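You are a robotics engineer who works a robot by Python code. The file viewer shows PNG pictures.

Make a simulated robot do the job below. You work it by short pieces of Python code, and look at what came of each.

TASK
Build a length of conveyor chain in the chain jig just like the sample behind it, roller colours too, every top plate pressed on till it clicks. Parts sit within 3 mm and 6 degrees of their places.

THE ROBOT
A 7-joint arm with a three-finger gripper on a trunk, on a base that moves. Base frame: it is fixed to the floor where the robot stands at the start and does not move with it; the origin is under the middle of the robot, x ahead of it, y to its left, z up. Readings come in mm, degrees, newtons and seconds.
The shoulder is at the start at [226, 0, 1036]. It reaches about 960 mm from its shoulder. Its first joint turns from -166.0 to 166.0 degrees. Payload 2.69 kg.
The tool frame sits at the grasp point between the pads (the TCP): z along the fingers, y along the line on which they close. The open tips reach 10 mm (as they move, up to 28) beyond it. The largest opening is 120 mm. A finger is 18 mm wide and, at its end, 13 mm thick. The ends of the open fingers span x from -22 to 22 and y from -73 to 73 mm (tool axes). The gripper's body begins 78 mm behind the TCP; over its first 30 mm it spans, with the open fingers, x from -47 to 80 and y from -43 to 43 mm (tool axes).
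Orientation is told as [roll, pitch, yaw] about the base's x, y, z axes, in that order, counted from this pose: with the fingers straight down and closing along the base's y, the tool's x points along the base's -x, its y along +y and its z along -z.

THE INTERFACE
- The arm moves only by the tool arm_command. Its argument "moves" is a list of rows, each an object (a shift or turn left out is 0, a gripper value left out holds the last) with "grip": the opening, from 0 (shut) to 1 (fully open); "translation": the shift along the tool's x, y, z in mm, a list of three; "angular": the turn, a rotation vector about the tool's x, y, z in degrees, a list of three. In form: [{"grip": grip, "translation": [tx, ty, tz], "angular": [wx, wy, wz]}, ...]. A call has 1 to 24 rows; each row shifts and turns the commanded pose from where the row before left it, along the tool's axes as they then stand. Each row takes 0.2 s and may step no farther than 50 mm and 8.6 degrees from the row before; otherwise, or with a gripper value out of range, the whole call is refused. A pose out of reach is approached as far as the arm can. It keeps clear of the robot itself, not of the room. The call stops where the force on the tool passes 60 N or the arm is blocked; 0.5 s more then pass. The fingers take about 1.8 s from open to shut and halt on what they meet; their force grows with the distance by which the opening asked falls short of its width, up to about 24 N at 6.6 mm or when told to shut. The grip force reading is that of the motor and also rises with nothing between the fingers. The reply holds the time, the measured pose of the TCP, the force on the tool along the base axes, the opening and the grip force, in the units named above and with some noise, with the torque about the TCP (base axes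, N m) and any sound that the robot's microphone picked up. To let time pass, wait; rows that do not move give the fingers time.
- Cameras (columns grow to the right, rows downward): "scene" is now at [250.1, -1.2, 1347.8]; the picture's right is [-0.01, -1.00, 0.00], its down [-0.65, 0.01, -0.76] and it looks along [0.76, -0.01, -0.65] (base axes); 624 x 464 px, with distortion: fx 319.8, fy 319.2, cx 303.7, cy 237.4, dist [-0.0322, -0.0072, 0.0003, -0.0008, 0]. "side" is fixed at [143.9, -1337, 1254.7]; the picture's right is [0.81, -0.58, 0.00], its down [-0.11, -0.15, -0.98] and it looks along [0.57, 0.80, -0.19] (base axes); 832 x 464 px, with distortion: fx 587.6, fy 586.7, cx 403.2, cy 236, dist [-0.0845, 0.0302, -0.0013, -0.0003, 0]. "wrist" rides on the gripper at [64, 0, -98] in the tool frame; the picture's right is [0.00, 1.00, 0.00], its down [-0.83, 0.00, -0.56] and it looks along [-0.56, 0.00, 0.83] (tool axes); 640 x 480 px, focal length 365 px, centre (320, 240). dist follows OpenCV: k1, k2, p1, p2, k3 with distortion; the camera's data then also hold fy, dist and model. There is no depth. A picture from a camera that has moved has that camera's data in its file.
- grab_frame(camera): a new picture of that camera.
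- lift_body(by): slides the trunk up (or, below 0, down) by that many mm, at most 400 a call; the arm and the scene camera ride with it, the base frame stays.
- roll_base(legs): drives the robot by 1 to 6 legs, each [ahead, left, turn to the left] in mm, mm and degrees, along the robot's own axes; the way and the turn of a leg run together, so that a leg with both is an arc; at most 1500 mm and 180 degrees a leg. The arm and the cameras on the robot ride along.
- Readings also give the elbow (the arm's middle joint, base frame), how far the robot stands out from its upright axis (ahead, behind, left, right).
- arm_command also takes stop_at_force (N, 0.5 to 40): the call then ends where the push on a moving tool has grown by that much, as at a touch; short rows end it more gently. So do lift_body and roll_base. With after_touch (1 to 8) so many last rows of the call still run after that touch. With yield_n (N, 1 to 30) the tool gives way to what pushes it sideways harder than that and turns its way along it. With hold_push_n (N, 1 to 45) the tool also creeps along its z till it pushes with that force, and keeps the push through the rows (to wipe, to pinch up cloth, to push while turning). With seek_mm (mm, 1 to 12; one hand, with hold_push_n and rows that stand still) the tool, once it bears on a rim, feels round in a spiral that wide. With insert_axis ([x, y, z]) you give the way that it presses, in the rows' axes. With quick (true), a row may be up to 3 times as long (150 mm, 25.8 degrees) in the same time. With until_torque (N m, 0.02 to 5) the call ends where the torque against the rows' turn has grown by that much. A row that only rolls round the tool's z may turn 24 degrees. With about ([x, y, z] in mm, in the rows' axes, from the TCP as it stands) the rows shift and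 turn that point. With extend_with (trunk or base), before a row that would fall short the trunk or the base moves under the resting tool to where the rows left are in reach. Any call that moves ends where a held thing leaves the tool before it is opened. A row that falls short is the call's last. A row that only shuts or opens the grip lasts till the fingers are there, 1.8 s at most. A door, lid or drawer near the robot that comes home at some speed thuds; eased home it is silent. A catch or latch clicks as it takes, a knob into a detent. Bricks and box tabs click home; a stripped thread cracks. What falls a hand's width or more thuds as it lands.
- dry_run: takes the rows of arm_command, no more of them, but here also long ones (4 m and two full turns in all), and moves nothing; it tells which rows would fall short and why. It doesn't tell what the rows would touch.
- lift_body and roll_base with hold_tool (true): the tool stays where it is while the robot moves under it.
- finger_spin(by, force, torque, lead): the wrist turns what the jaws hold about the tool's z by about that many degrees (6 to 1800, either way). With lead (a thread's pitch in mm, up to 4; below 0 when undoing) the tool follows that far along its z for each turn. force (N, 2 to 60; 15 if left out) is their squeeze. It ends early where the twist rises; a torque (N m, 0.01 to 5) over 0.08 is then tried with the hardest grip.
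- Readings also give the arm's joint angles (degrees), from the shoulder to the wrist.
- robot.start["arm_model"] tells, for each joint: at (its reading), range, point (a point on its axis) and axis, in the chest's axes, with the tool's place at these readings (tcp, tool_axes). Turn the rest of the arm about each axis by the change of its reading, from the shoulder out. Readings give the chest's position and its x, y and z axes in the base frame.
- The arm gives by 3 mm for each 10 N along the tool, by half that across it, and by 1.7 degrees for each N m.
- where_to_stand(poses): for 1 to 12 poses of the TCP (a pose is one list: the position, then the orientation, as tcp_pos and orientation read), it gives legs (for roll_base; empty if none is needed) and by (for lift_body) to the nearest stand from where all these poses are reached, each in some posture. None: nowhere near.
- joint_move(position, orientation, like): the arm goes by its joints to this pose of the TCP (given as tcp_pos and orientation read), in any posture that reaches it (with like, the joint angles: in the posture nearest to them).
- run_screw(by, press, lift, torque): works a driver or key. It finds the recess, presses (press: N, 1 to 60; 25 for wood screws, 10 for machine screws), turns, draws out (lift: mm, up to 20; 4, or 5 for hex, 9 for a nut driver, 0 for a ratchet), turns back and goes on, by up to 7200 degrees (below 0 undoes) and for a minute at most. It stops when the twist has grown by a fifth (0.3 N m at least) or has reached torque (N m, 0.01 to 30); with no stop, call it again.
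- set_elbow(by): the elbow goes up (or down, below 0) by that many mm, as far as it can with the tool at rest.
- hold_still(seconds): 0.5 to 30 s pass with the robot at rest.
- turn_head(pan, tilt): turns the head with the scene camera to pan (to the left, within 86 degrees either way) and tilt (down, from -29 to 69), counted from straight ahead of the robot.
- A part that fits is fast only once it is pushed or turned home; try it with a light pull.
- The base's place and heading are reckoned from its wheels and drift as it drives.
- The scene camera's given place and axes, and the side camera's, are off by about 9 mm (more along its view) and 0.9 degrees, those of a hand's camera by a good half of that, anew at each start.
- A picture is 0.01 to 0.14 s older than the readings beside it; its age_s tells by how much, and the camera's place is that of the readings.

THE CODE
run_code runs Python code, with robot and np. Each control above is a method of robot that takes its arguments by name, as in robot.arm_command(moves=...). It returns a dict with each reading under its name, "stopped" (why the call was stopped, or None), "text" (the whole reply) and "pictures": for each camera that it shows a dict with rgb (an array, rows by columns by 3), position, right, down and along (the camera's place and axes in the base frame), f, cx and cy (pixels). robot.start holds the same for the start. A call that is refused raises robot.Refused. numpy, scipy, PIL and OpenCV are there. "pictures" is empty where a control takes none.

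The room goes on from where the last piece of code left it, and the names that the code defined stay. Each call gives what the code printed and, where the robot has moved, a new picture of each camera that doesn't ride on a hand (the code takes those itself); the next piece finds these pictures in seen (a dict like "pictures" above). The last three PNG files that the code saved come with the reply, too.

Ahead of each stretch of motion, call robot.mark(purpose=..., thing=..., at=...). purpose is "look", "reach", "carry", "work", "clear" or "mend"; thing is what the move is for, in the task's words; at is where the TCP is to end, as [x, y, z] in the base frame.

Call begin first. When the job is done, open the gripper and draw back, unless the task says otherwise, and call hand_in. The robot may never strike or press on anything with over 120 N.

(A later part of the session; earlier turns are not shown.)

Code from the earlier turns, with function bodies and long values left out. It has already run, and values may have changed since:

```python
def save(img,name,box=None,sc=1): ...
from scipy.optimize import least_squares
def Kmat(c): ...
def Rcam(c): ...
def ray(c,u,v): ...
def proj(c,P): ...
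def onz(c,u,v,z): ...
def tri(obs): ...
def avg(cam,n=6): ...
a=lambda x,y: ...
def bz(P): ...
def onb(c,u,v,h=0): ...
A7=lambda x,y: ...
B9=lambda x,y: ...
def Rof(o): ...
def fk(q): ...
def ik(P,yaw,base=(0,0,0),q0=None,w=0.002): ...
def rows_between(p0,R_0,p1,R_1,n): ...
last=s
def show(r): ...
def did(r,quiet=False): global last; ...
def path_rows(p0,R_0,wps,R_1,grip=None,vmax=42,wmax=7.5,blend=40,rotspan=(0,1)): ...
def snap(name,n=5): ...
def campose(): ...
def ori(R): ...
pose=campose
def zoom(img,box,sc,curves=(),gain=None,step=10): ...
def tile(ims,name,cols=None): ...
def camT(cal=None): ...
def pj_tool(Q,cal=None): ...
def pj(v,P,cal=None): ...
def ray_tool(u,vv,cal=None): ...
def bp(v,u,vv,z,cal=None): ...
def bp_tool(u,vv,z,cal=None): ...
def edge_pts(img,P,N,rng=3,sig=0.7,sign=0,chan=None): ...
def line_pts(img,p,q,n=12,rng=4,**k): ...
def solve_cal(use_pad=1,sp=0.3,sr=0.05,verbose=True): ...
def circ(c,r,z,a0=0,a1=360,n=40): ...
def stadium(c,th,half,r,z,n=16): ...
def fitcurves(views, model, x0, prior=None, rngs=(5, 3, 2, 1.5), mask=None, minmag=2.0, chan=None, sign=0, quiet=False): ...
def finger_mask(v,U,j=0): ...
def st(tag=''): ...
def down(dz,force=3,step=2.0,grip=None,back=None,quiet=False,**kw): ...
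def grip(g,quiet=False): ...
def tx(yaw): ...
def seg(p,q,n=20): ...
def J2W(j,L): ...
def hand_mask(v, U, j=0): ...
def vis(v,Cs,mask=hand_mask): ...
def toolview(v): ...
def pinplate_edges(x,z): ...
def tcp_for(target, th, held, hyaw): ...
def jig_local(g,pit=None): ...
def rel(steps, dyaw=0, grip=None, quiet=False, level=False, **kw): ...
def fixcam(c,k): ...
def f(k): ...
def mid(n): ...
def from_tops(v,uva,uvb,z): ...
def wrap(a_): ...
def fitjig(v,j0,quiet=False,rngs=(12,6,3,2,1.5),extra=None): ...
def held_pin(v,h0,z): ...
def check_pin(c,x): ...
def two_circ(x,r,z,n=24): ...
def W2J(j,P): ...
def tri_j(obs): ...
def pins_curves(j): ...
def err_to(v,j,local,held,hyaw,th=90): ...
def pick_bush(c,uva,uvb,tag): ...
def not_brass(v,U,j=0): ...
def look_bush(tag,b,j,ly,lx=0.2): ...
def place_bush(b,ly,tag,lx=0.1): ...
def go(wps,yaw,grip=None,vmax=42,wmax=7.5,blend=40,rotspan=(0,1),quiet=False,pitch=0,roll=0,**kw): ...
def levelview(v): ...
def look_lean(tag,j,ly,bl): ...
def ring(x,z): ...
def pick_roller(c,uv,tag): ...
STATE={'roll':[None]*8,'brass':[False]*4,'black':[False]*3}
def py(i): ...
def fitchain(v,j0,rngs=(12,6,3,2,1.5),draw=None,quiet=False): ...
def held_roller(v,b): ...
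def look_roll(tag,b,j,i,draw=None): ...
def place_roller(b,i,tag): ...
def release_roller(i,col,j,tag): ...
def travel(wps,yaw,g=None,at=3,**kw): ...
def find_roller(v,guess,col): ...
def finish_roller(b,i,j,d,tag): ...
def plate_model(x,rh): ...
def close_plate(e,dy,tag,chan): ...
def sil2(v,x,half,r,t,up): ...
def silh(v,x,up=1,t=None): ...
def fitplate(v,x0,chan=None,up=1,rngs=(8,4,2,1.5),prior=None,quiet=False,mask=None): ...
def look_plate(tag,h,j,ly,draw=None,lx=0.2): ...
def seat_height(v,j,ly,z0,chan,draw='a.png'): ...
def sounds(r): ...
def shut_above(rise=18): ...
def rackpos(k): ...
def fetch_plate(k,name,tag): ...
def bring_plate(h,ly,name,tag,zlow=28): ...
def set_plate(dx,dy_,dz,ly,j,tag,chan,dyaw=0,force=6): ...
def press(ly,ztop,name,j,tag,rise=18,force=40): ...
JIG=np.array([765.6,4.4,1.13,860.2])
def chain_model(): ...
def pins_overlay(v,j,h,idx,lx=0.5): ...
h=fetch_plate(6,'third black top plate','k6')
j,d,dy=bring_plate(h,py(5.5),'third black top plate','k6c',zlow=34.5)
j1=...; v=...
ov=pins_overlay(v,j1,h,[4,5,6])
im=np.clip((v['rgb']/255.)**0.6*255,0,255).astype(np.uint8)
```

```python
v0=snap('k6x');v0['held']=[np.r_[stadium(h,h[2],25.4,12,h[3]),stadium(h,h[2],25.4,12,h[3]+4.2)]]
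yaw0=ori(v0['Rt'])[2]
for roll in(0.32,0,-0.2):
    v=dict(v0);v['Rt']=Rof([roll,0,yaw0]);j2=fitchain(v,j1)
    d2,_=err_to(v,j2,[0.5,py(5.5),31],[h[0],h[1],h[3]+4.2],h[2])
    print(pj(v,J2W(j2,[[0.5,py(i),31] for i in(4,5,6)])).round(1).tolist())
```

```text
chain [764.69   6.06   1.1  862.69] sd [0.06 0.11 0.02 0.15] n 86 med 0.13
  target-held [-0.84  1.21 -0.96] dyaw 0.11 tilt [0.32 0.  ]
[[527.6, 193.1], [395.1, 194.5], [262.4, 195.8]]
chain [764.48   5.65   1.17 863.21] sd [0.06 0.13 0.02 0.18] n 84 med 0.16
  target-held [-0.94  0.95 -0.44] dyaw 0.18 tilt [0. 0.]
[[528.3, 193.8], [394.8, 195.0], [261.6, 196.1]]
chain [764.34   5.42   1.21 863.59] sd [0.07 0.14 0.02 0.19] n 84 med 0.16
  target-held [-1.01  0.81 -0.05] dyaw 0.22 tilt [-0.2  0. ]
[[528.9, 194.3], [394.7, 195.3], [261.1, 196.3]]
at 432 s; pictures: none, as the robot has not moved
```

```python
r=rel([[-0.75,0.55,0],[0,0,-0.5],[0,0,-1]]+[[0,0,-1.2]]*6,stop_at_force=6,quiet=True);print(r['stopped'] is not None,r['ft_force'],sounds(r));st()
v,j,d,dy=look_plate('k6f',h,JIG,py(5.5),lx=0.5);print(d,dy)
tile([zoom(v['rgb'],(200,140,460,240),4.5)],'b.png')
```

```text
True [-0.3, -0.3, 0.0] []
 pose [766.24 -97.11 915.13] [ 0.06 -0.03  0.7 ]
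chain [765.02   5.71   1.13 861.63] sd [0.06 0.12 0.02 0.16] n 85 med 0.11
  target-held [ -0.04   0.81 -27.46] dyaw 0.13 tilt [ 0.06 -0.03]
[ -0.04   0.81 -27.46] 0.1284730861823533
at 434 s; pictures: scene, side, b.png
```

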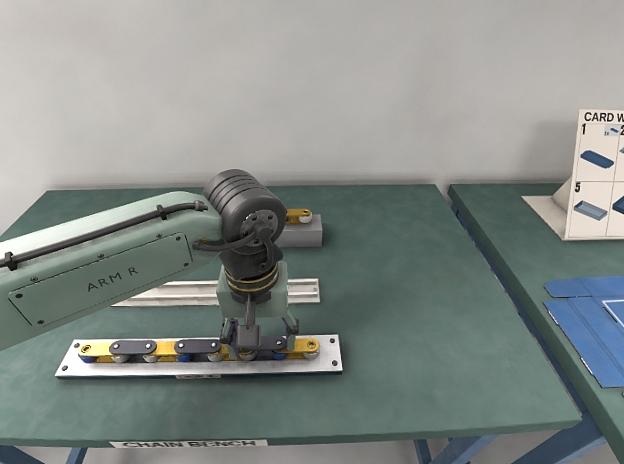

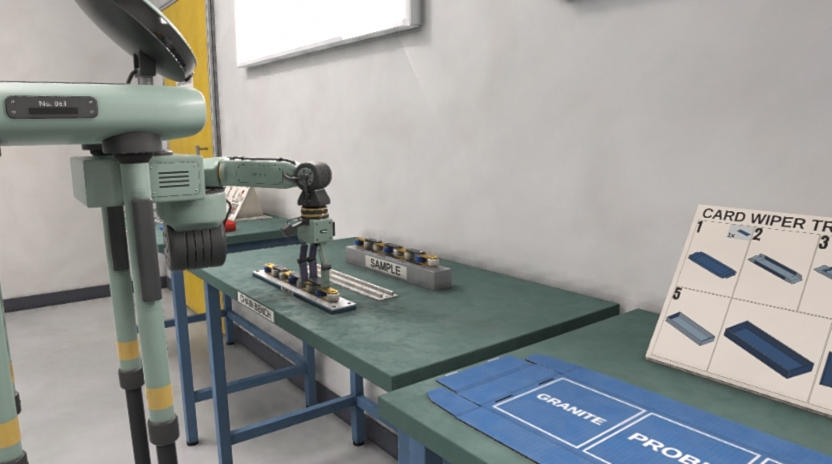

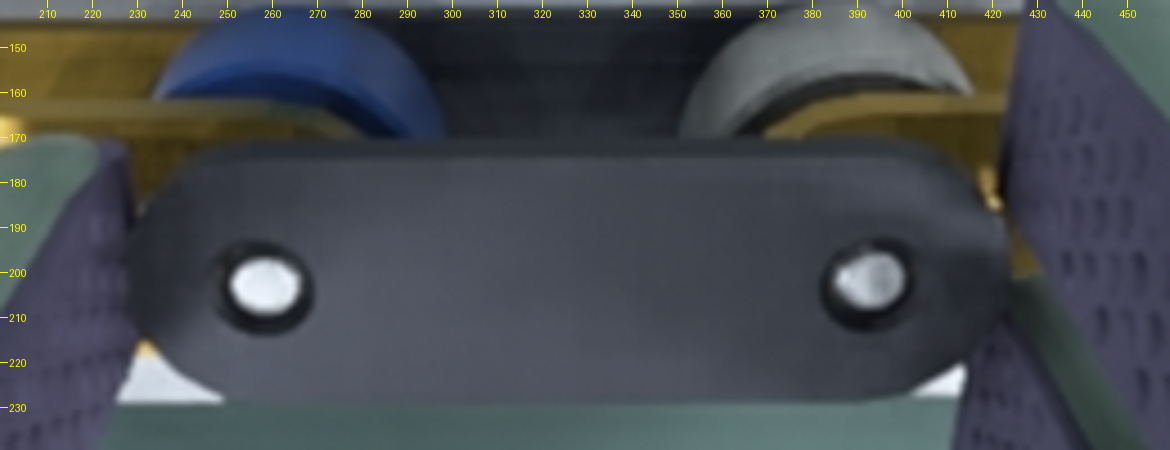

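```python
grip(76/120,True);grip(81/120,True)
v=snap('k6g');j=fitchain(v,j);L=seat_height(v,j,py(5.5),29.5,None)
```

```text
chain [765.77   4.83   1.16 860.67] sd [0.05 0.11 0.02 0.12] n 101 med 0.13
fit [768.55 -96.47  91.36 890.37] n 73 med 0.13
plate in jig frame [ 0.73  0.27 29.69] turn 0.2
at 435 s; pictures: scene, side, a.png
```

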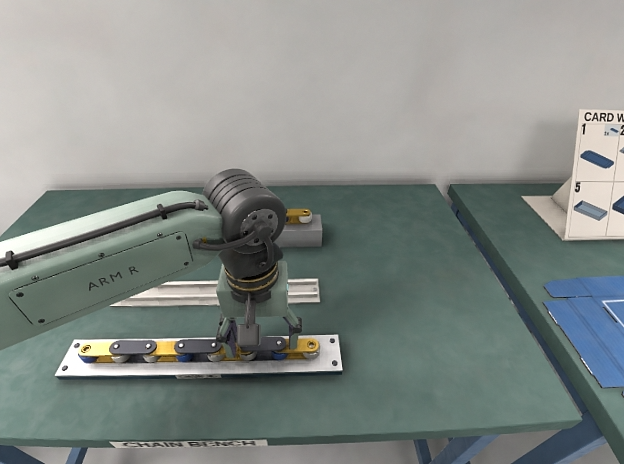

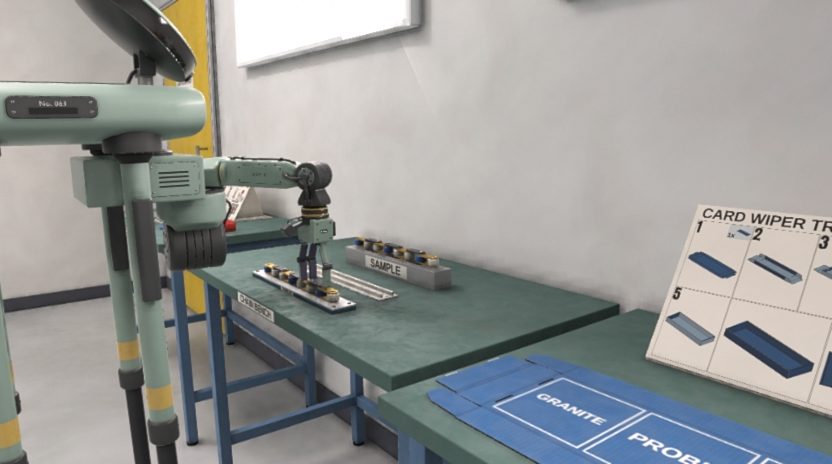

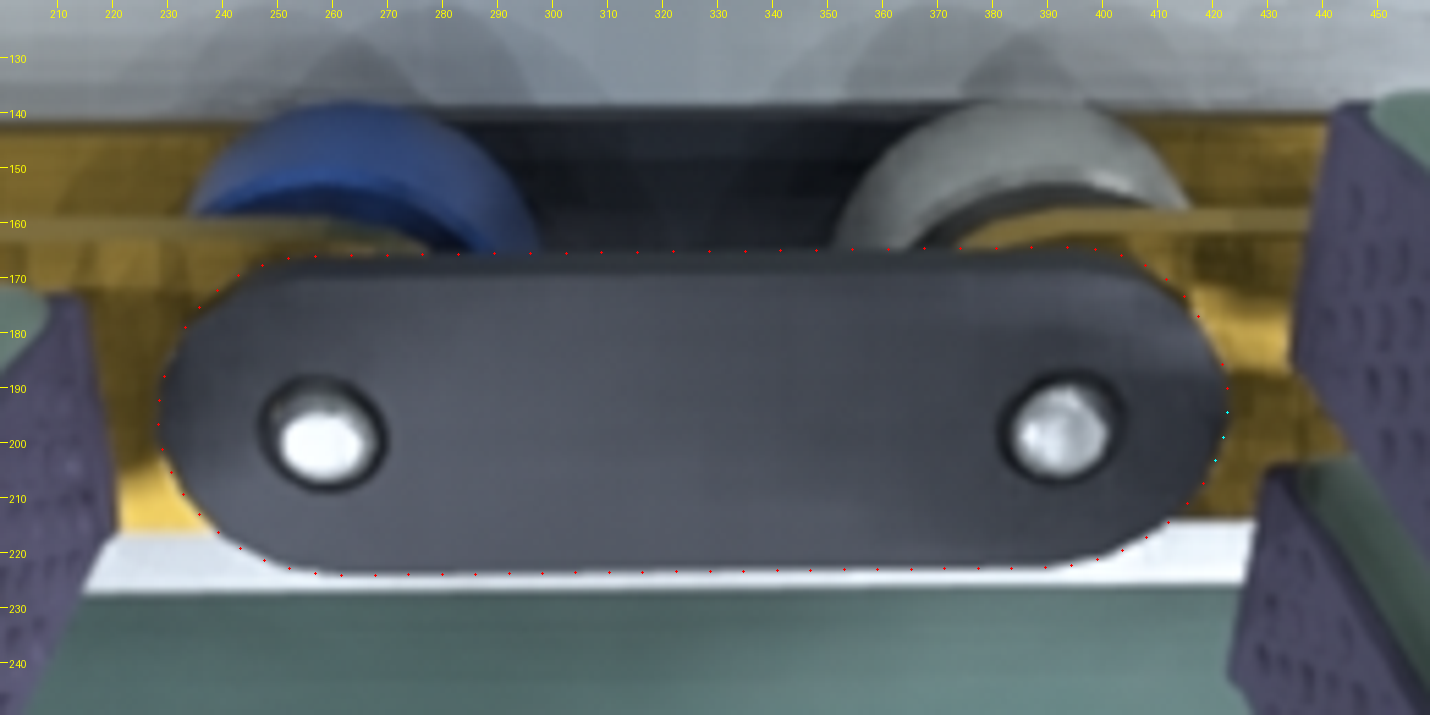

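```python
STATE['black'][2]=True;ZKT=29.2
r,j=press(py(5.5),29.3,'third black top plate',j,'k6h',rise=19)
ZKT=28.6
```

```text
chain [765.54   6.33   1.1  861.76] sd [0.05 0.1  0.02 0.13] n 168 med 0.21
[  1.69  -0.02 -16.24]
stopped in row 21: the force on the tool changed by as much as was asked; the commanded pose now lies on the row's line, as far along as the tool got [0.0, -0.8, 1.9] ['heard: snap']
 pose [766.81 -97.26 919.35] [ 0.19 -0.13  0.73]
at 442 s; pictures: scene, side, a.png
```

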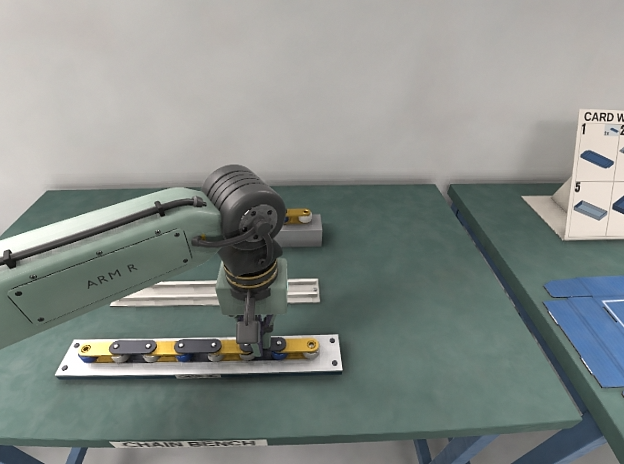

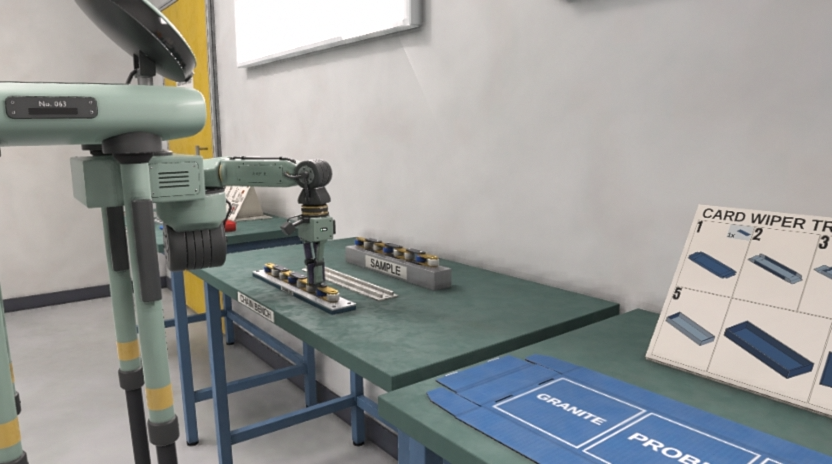

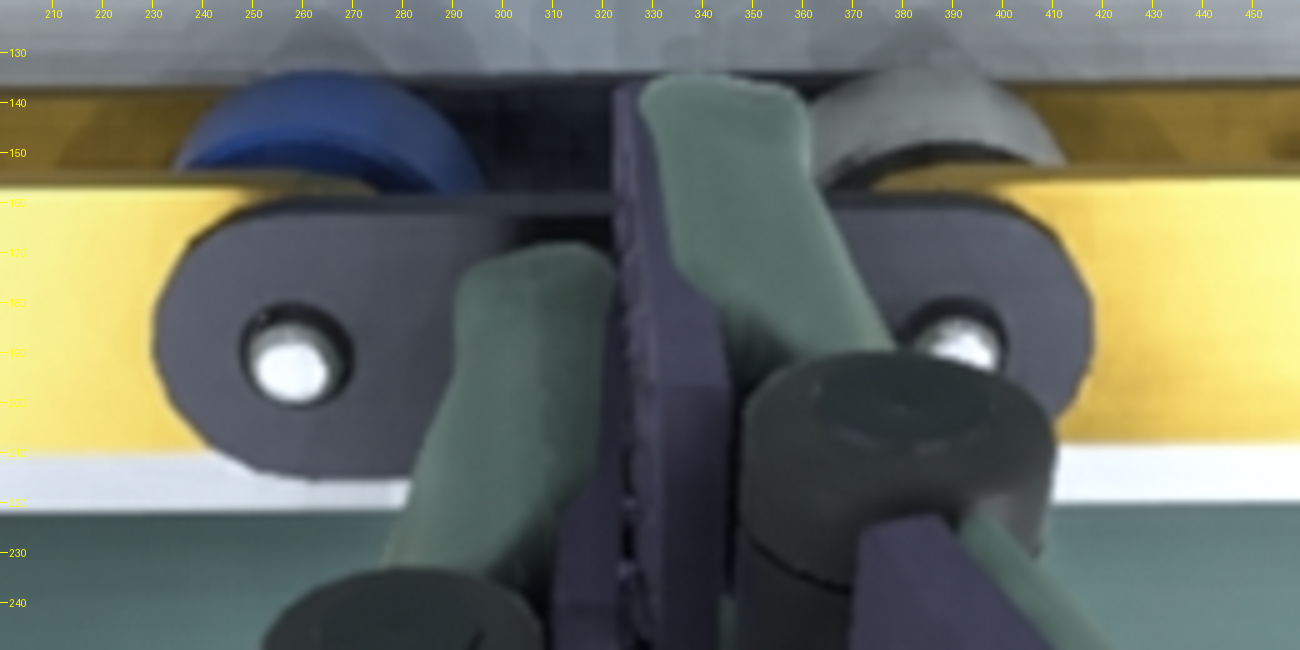

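```python
print(r['text'])
robot.mark(purpose='clear',thing='finished chain in the jig',at=[735,-10,1060])
p,R=pose()
travel([[p[0],p[1],p[2]+45],[735,-10,1060]],1.1,1.0,at=2,blend=25)
st();print(last['opening'])
v=snap('final',8)
tile([zoom(v['rgb'],(0,40,640,480),2.2)],'a.png')
tile([zoom(v['rgb'],(40,90,340,200),4.8)],'b.png')
tile([zoom(v['rgb'],(320,90,620,200),4.8)],'c.png')
```

```text
time: 442.0
tcp_pos: [768.6, -98.3, 919.1]
orientation: [0.2, -0.1, 0.6]
ft_force: [0.0, -0.8, 1.9]
wrist_torque: [-0.01, 0.0, 0.02]
opening: 0.1
grasp_force: 15.0
joint angles: [-83.5, 105.3, 73.1, 137.2, -112.5, -89.9, -56.9]
elbow: [541.9, 185.1, 1141.2]
joints allow a turn about the tool's z of: [230.0, -40.0]
trunk travel left (down, up): [-615.0, -1.0]
robot x, y, heading: [240.5, -148.8, -0.6]
stands out: [577.0, 306.0, 411.0, 306.0]
chest position: [366.7, -153.9, 1036.0]
chest axes: [[1.0, -0.0065, 0.0001], [0.0065, 1.0, 0.0], [-0.0001, 0.0, 1.0]]
head pan, tilt: [-0.7, 40.9]
heard: snap
stopped in row 21: the force on the tool changed by as much as was asked; the commanded pose now lies on the row's line, as far along as the tool got
 pose [ 736.2   -11.24 1061.91] [ 0.11 -0.01  0.96]
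87.3
at 444 s; pictures: scene, side, a.png, b.png, c.png
```

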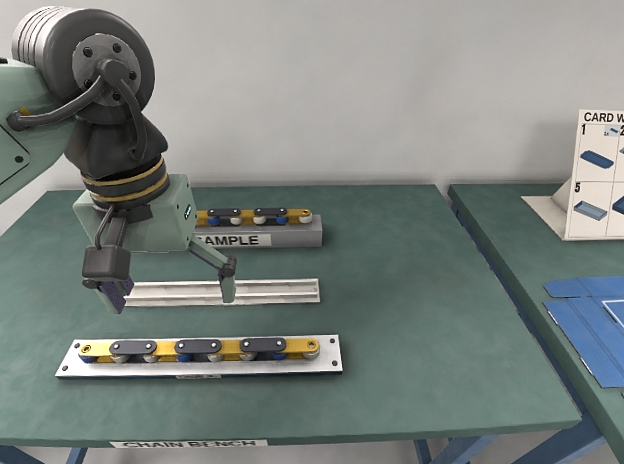

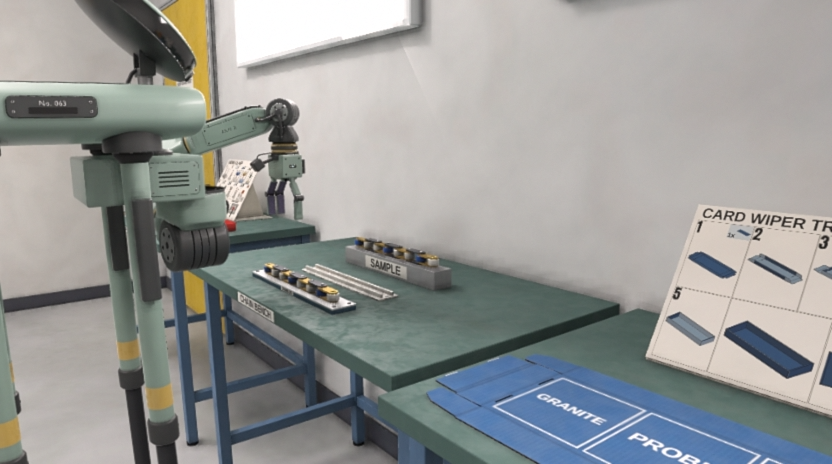

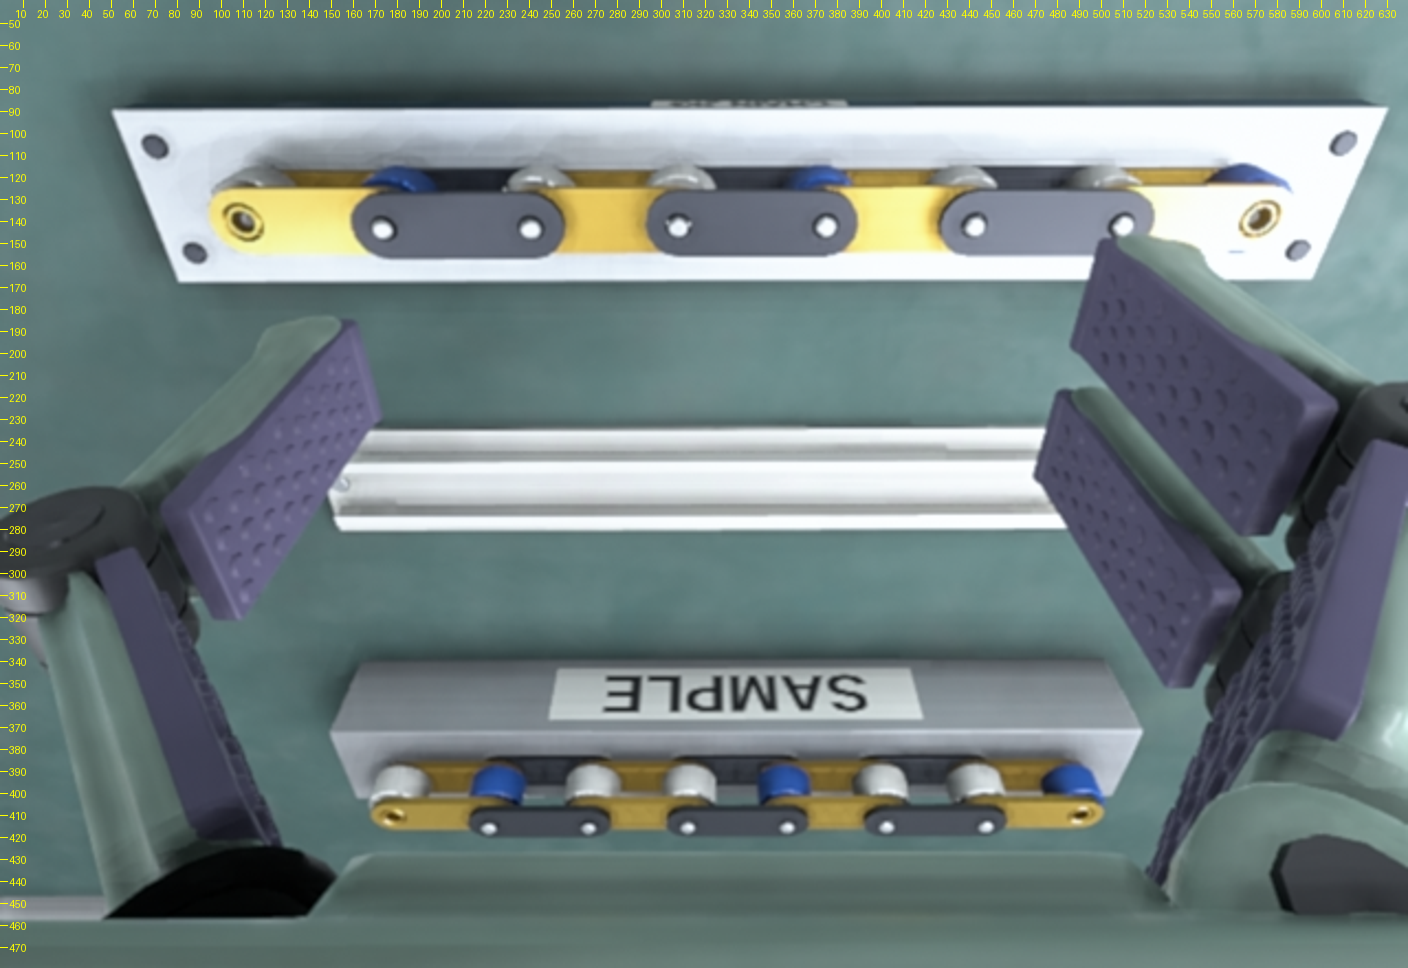

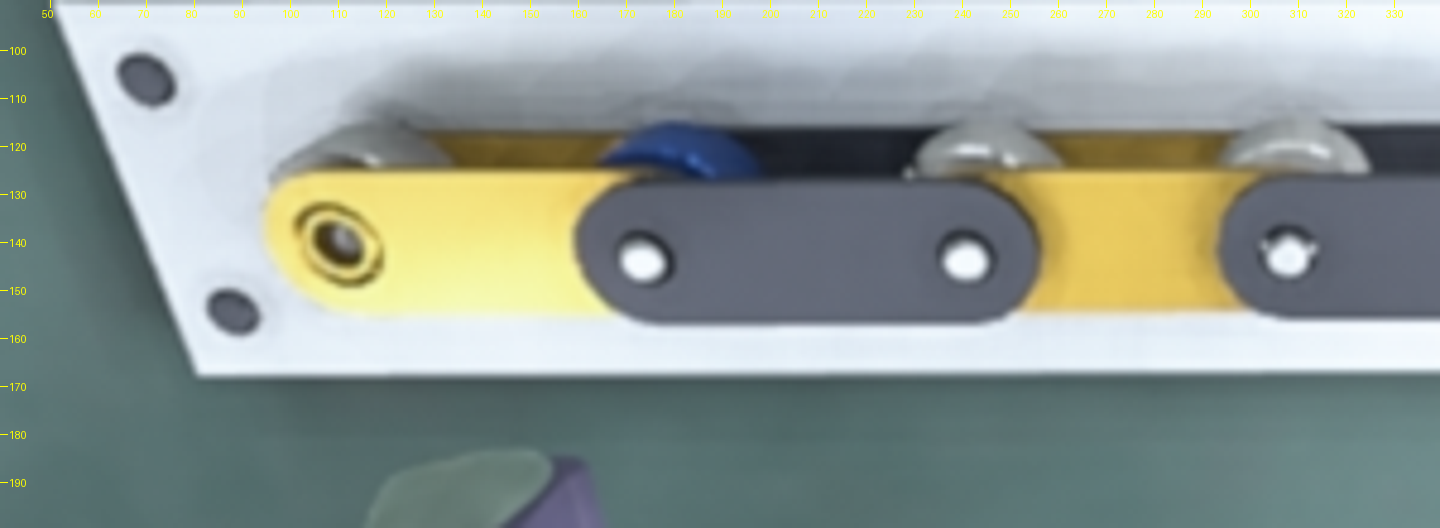

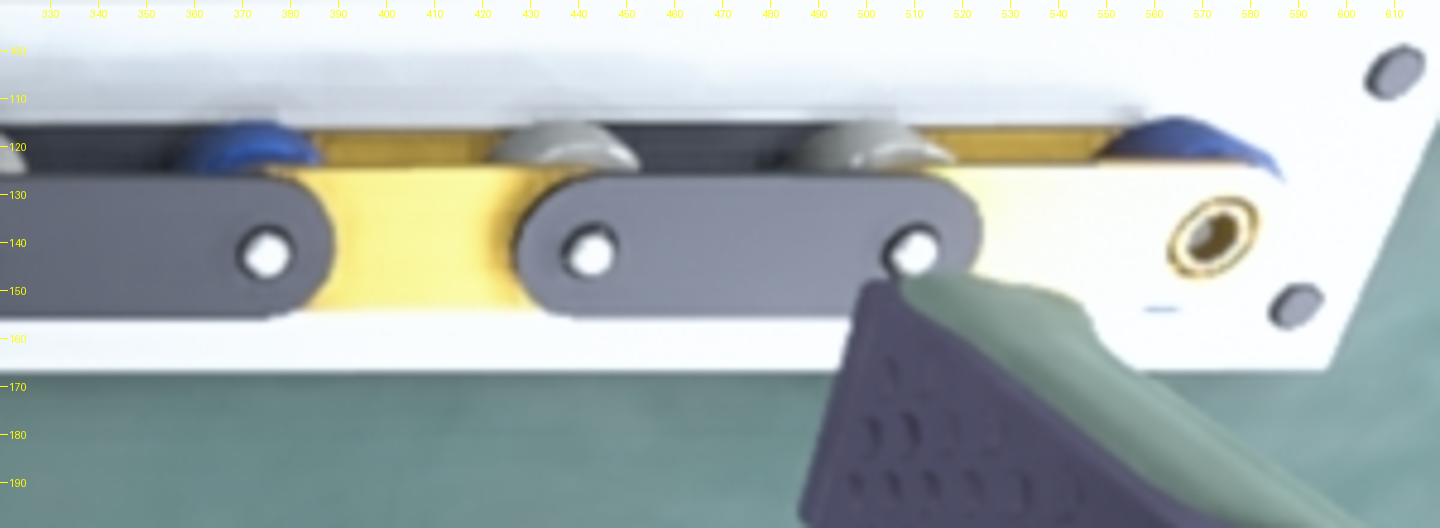

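```python
jf=fitchain(v,JIG,draw=('a.png',(30,70,640,190),2.35))
# pin tips against their places
g=v['rgb'].astype(float).mean(2)
for i in range(1,7):
    u=pj(v,J2W(jf,[0.5,py(i),31]))[0];x0,y0=int(round(u[0])),int(round(u[1]))
    w=g[y0-6:y0+7,x0-7:x0+8];m=(w>0.85*w.max())
    yy,xx=np.nonzero(m);c=np.array([xx.mean()+x0-7,yy.mean()+y0-6])
    s=least_squares(lambda q:pj(v,J2W(jf,[q[0],q[1],31]))[0]-c,[0,py(i)]).x
    print('pin',i,'off',(s-[0,py(i)]).round(1))
for ly in(py(1.5),py(3.5),py(5.5)):
    P=J2W(jf,[0.5,ly,28.6])[0]
    x=fitplate(v,[P[0],P[1],jf[2]+90,P[2]],None,rngs=(3,2,1.5),quiet=True,prior=[5,5,5,1])
    print('black',(W2J(jf,[x[0],x[1],x[3]])[0]-[0,ly,0]).round(1),'turn',round(x[2]-90-jf[2],2))
s=avg('scene');tile([zoom(s['rgb'],(45,195,355,390),4.4)],'b.png')
s2=avg('side');tile([zoom(s2['rgb'],(240,225,470,320),6)],'c.png')
```

```text
chain [765.74   4.41   1.05 860.68] sd [0.04 0.06 0.01 0.08] n 307 med 0.22
pin 1 off [0.2 0.4]
pin 2 off [0.4 0.3]
pin 3 off [0.4 0. ]
pin 4 off [0.4 0. ]
pin 5 off [0.9 0. ]
pin 6 off [0.8 0. ]
black [ 3.5  4.4 20.7] turn 0.57
black [ 1.  -0.1 26.7] turn -0.46
black [ 1.5 -0.7 26.6] turn 0.27
at 444 s; pictures: a.png, b.png, c.png
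```

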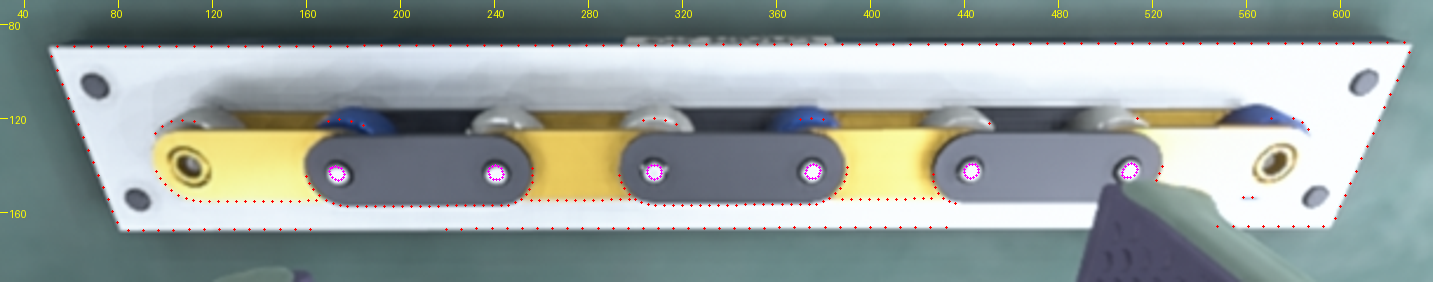

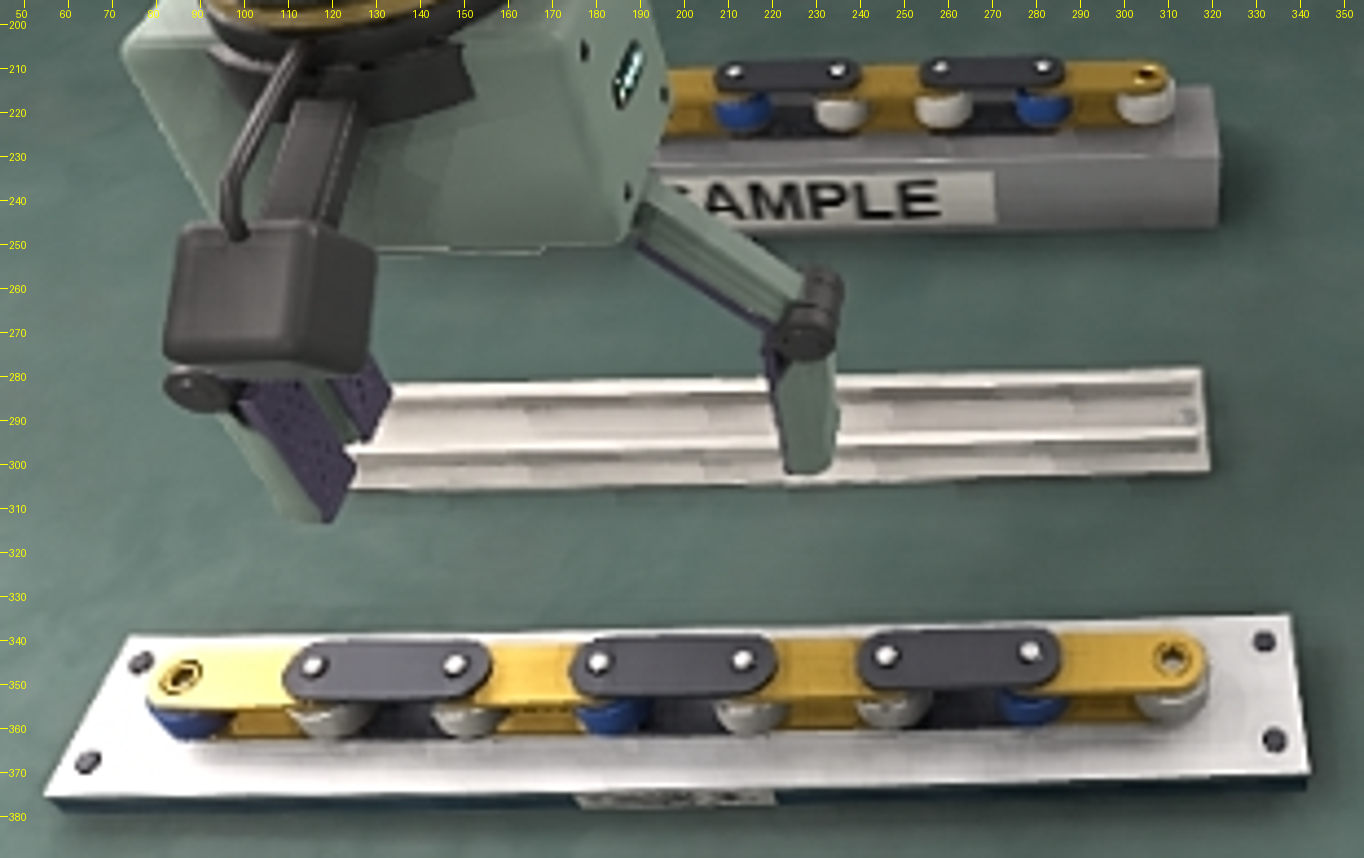

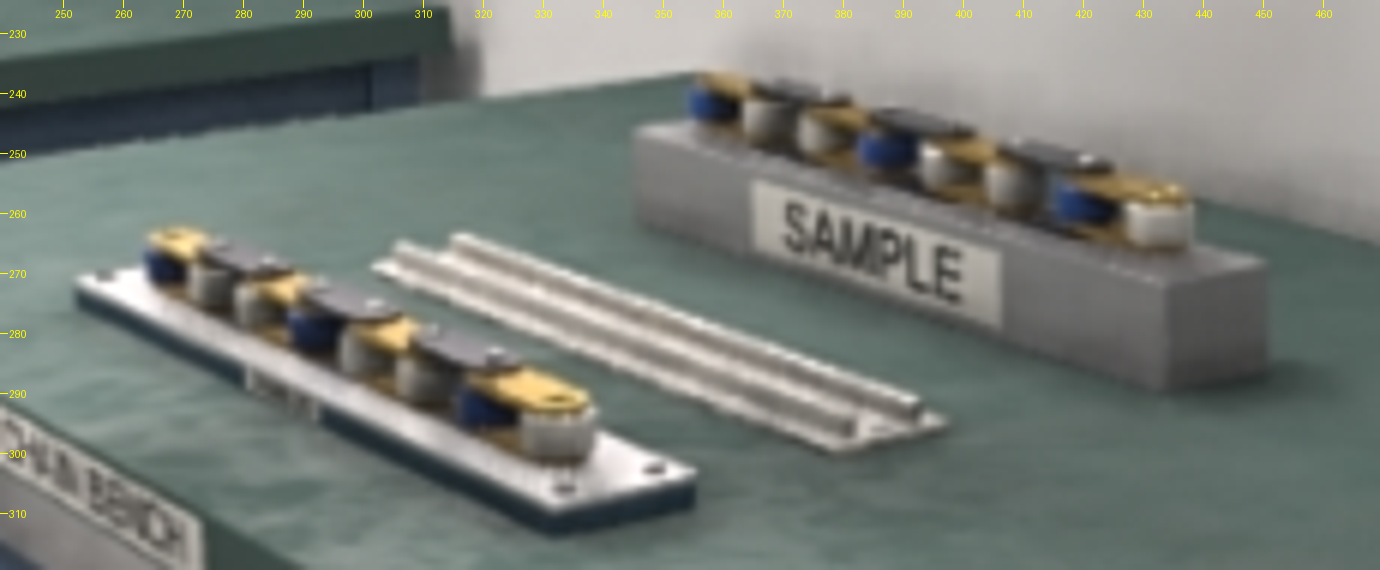

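```python
msk=lambda v,U,k: ~((U[:,0]>484)&(U[:,1]>141))
ovs=[]
for ly in(py(1.5),py(3.5),py(5.5)):
    P=J2W(jf,[0.5,ly,28.6])[0]
    x=fitplate(v,[P[0],P[1],jf[2]+90,P[2]],None,rngs=(3,2,1.5),quiet=True,prior=[5,5,5,0.1],mask=msk)
    print('black',(W2J(jf,[x[0],x[1],x[3]])[0]-[0,ly,0]).round(1),'turn',round(x[2]-90-jf[2],2));ovs+=vis(v,silh(v,x))
tile([zoom(v['rgb'],(150,110,540,170),3.7,ovs)],'a.png')
```

```text
black [ 0.4  0.1 28.6] turn -0.76
black [ 0.3 -0.3 28.6] turn -0.46
black [ 0.7 -0.  28.6] turn 0.25
at 444 s; pictures: a.png
```

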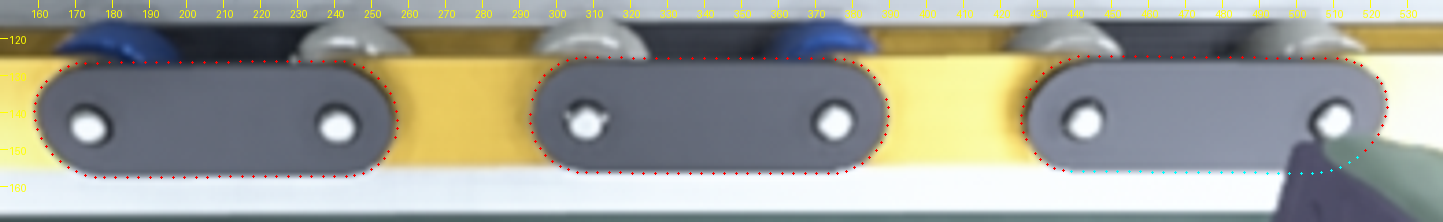

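Request:
hand_in()

```text
Handed in.
```

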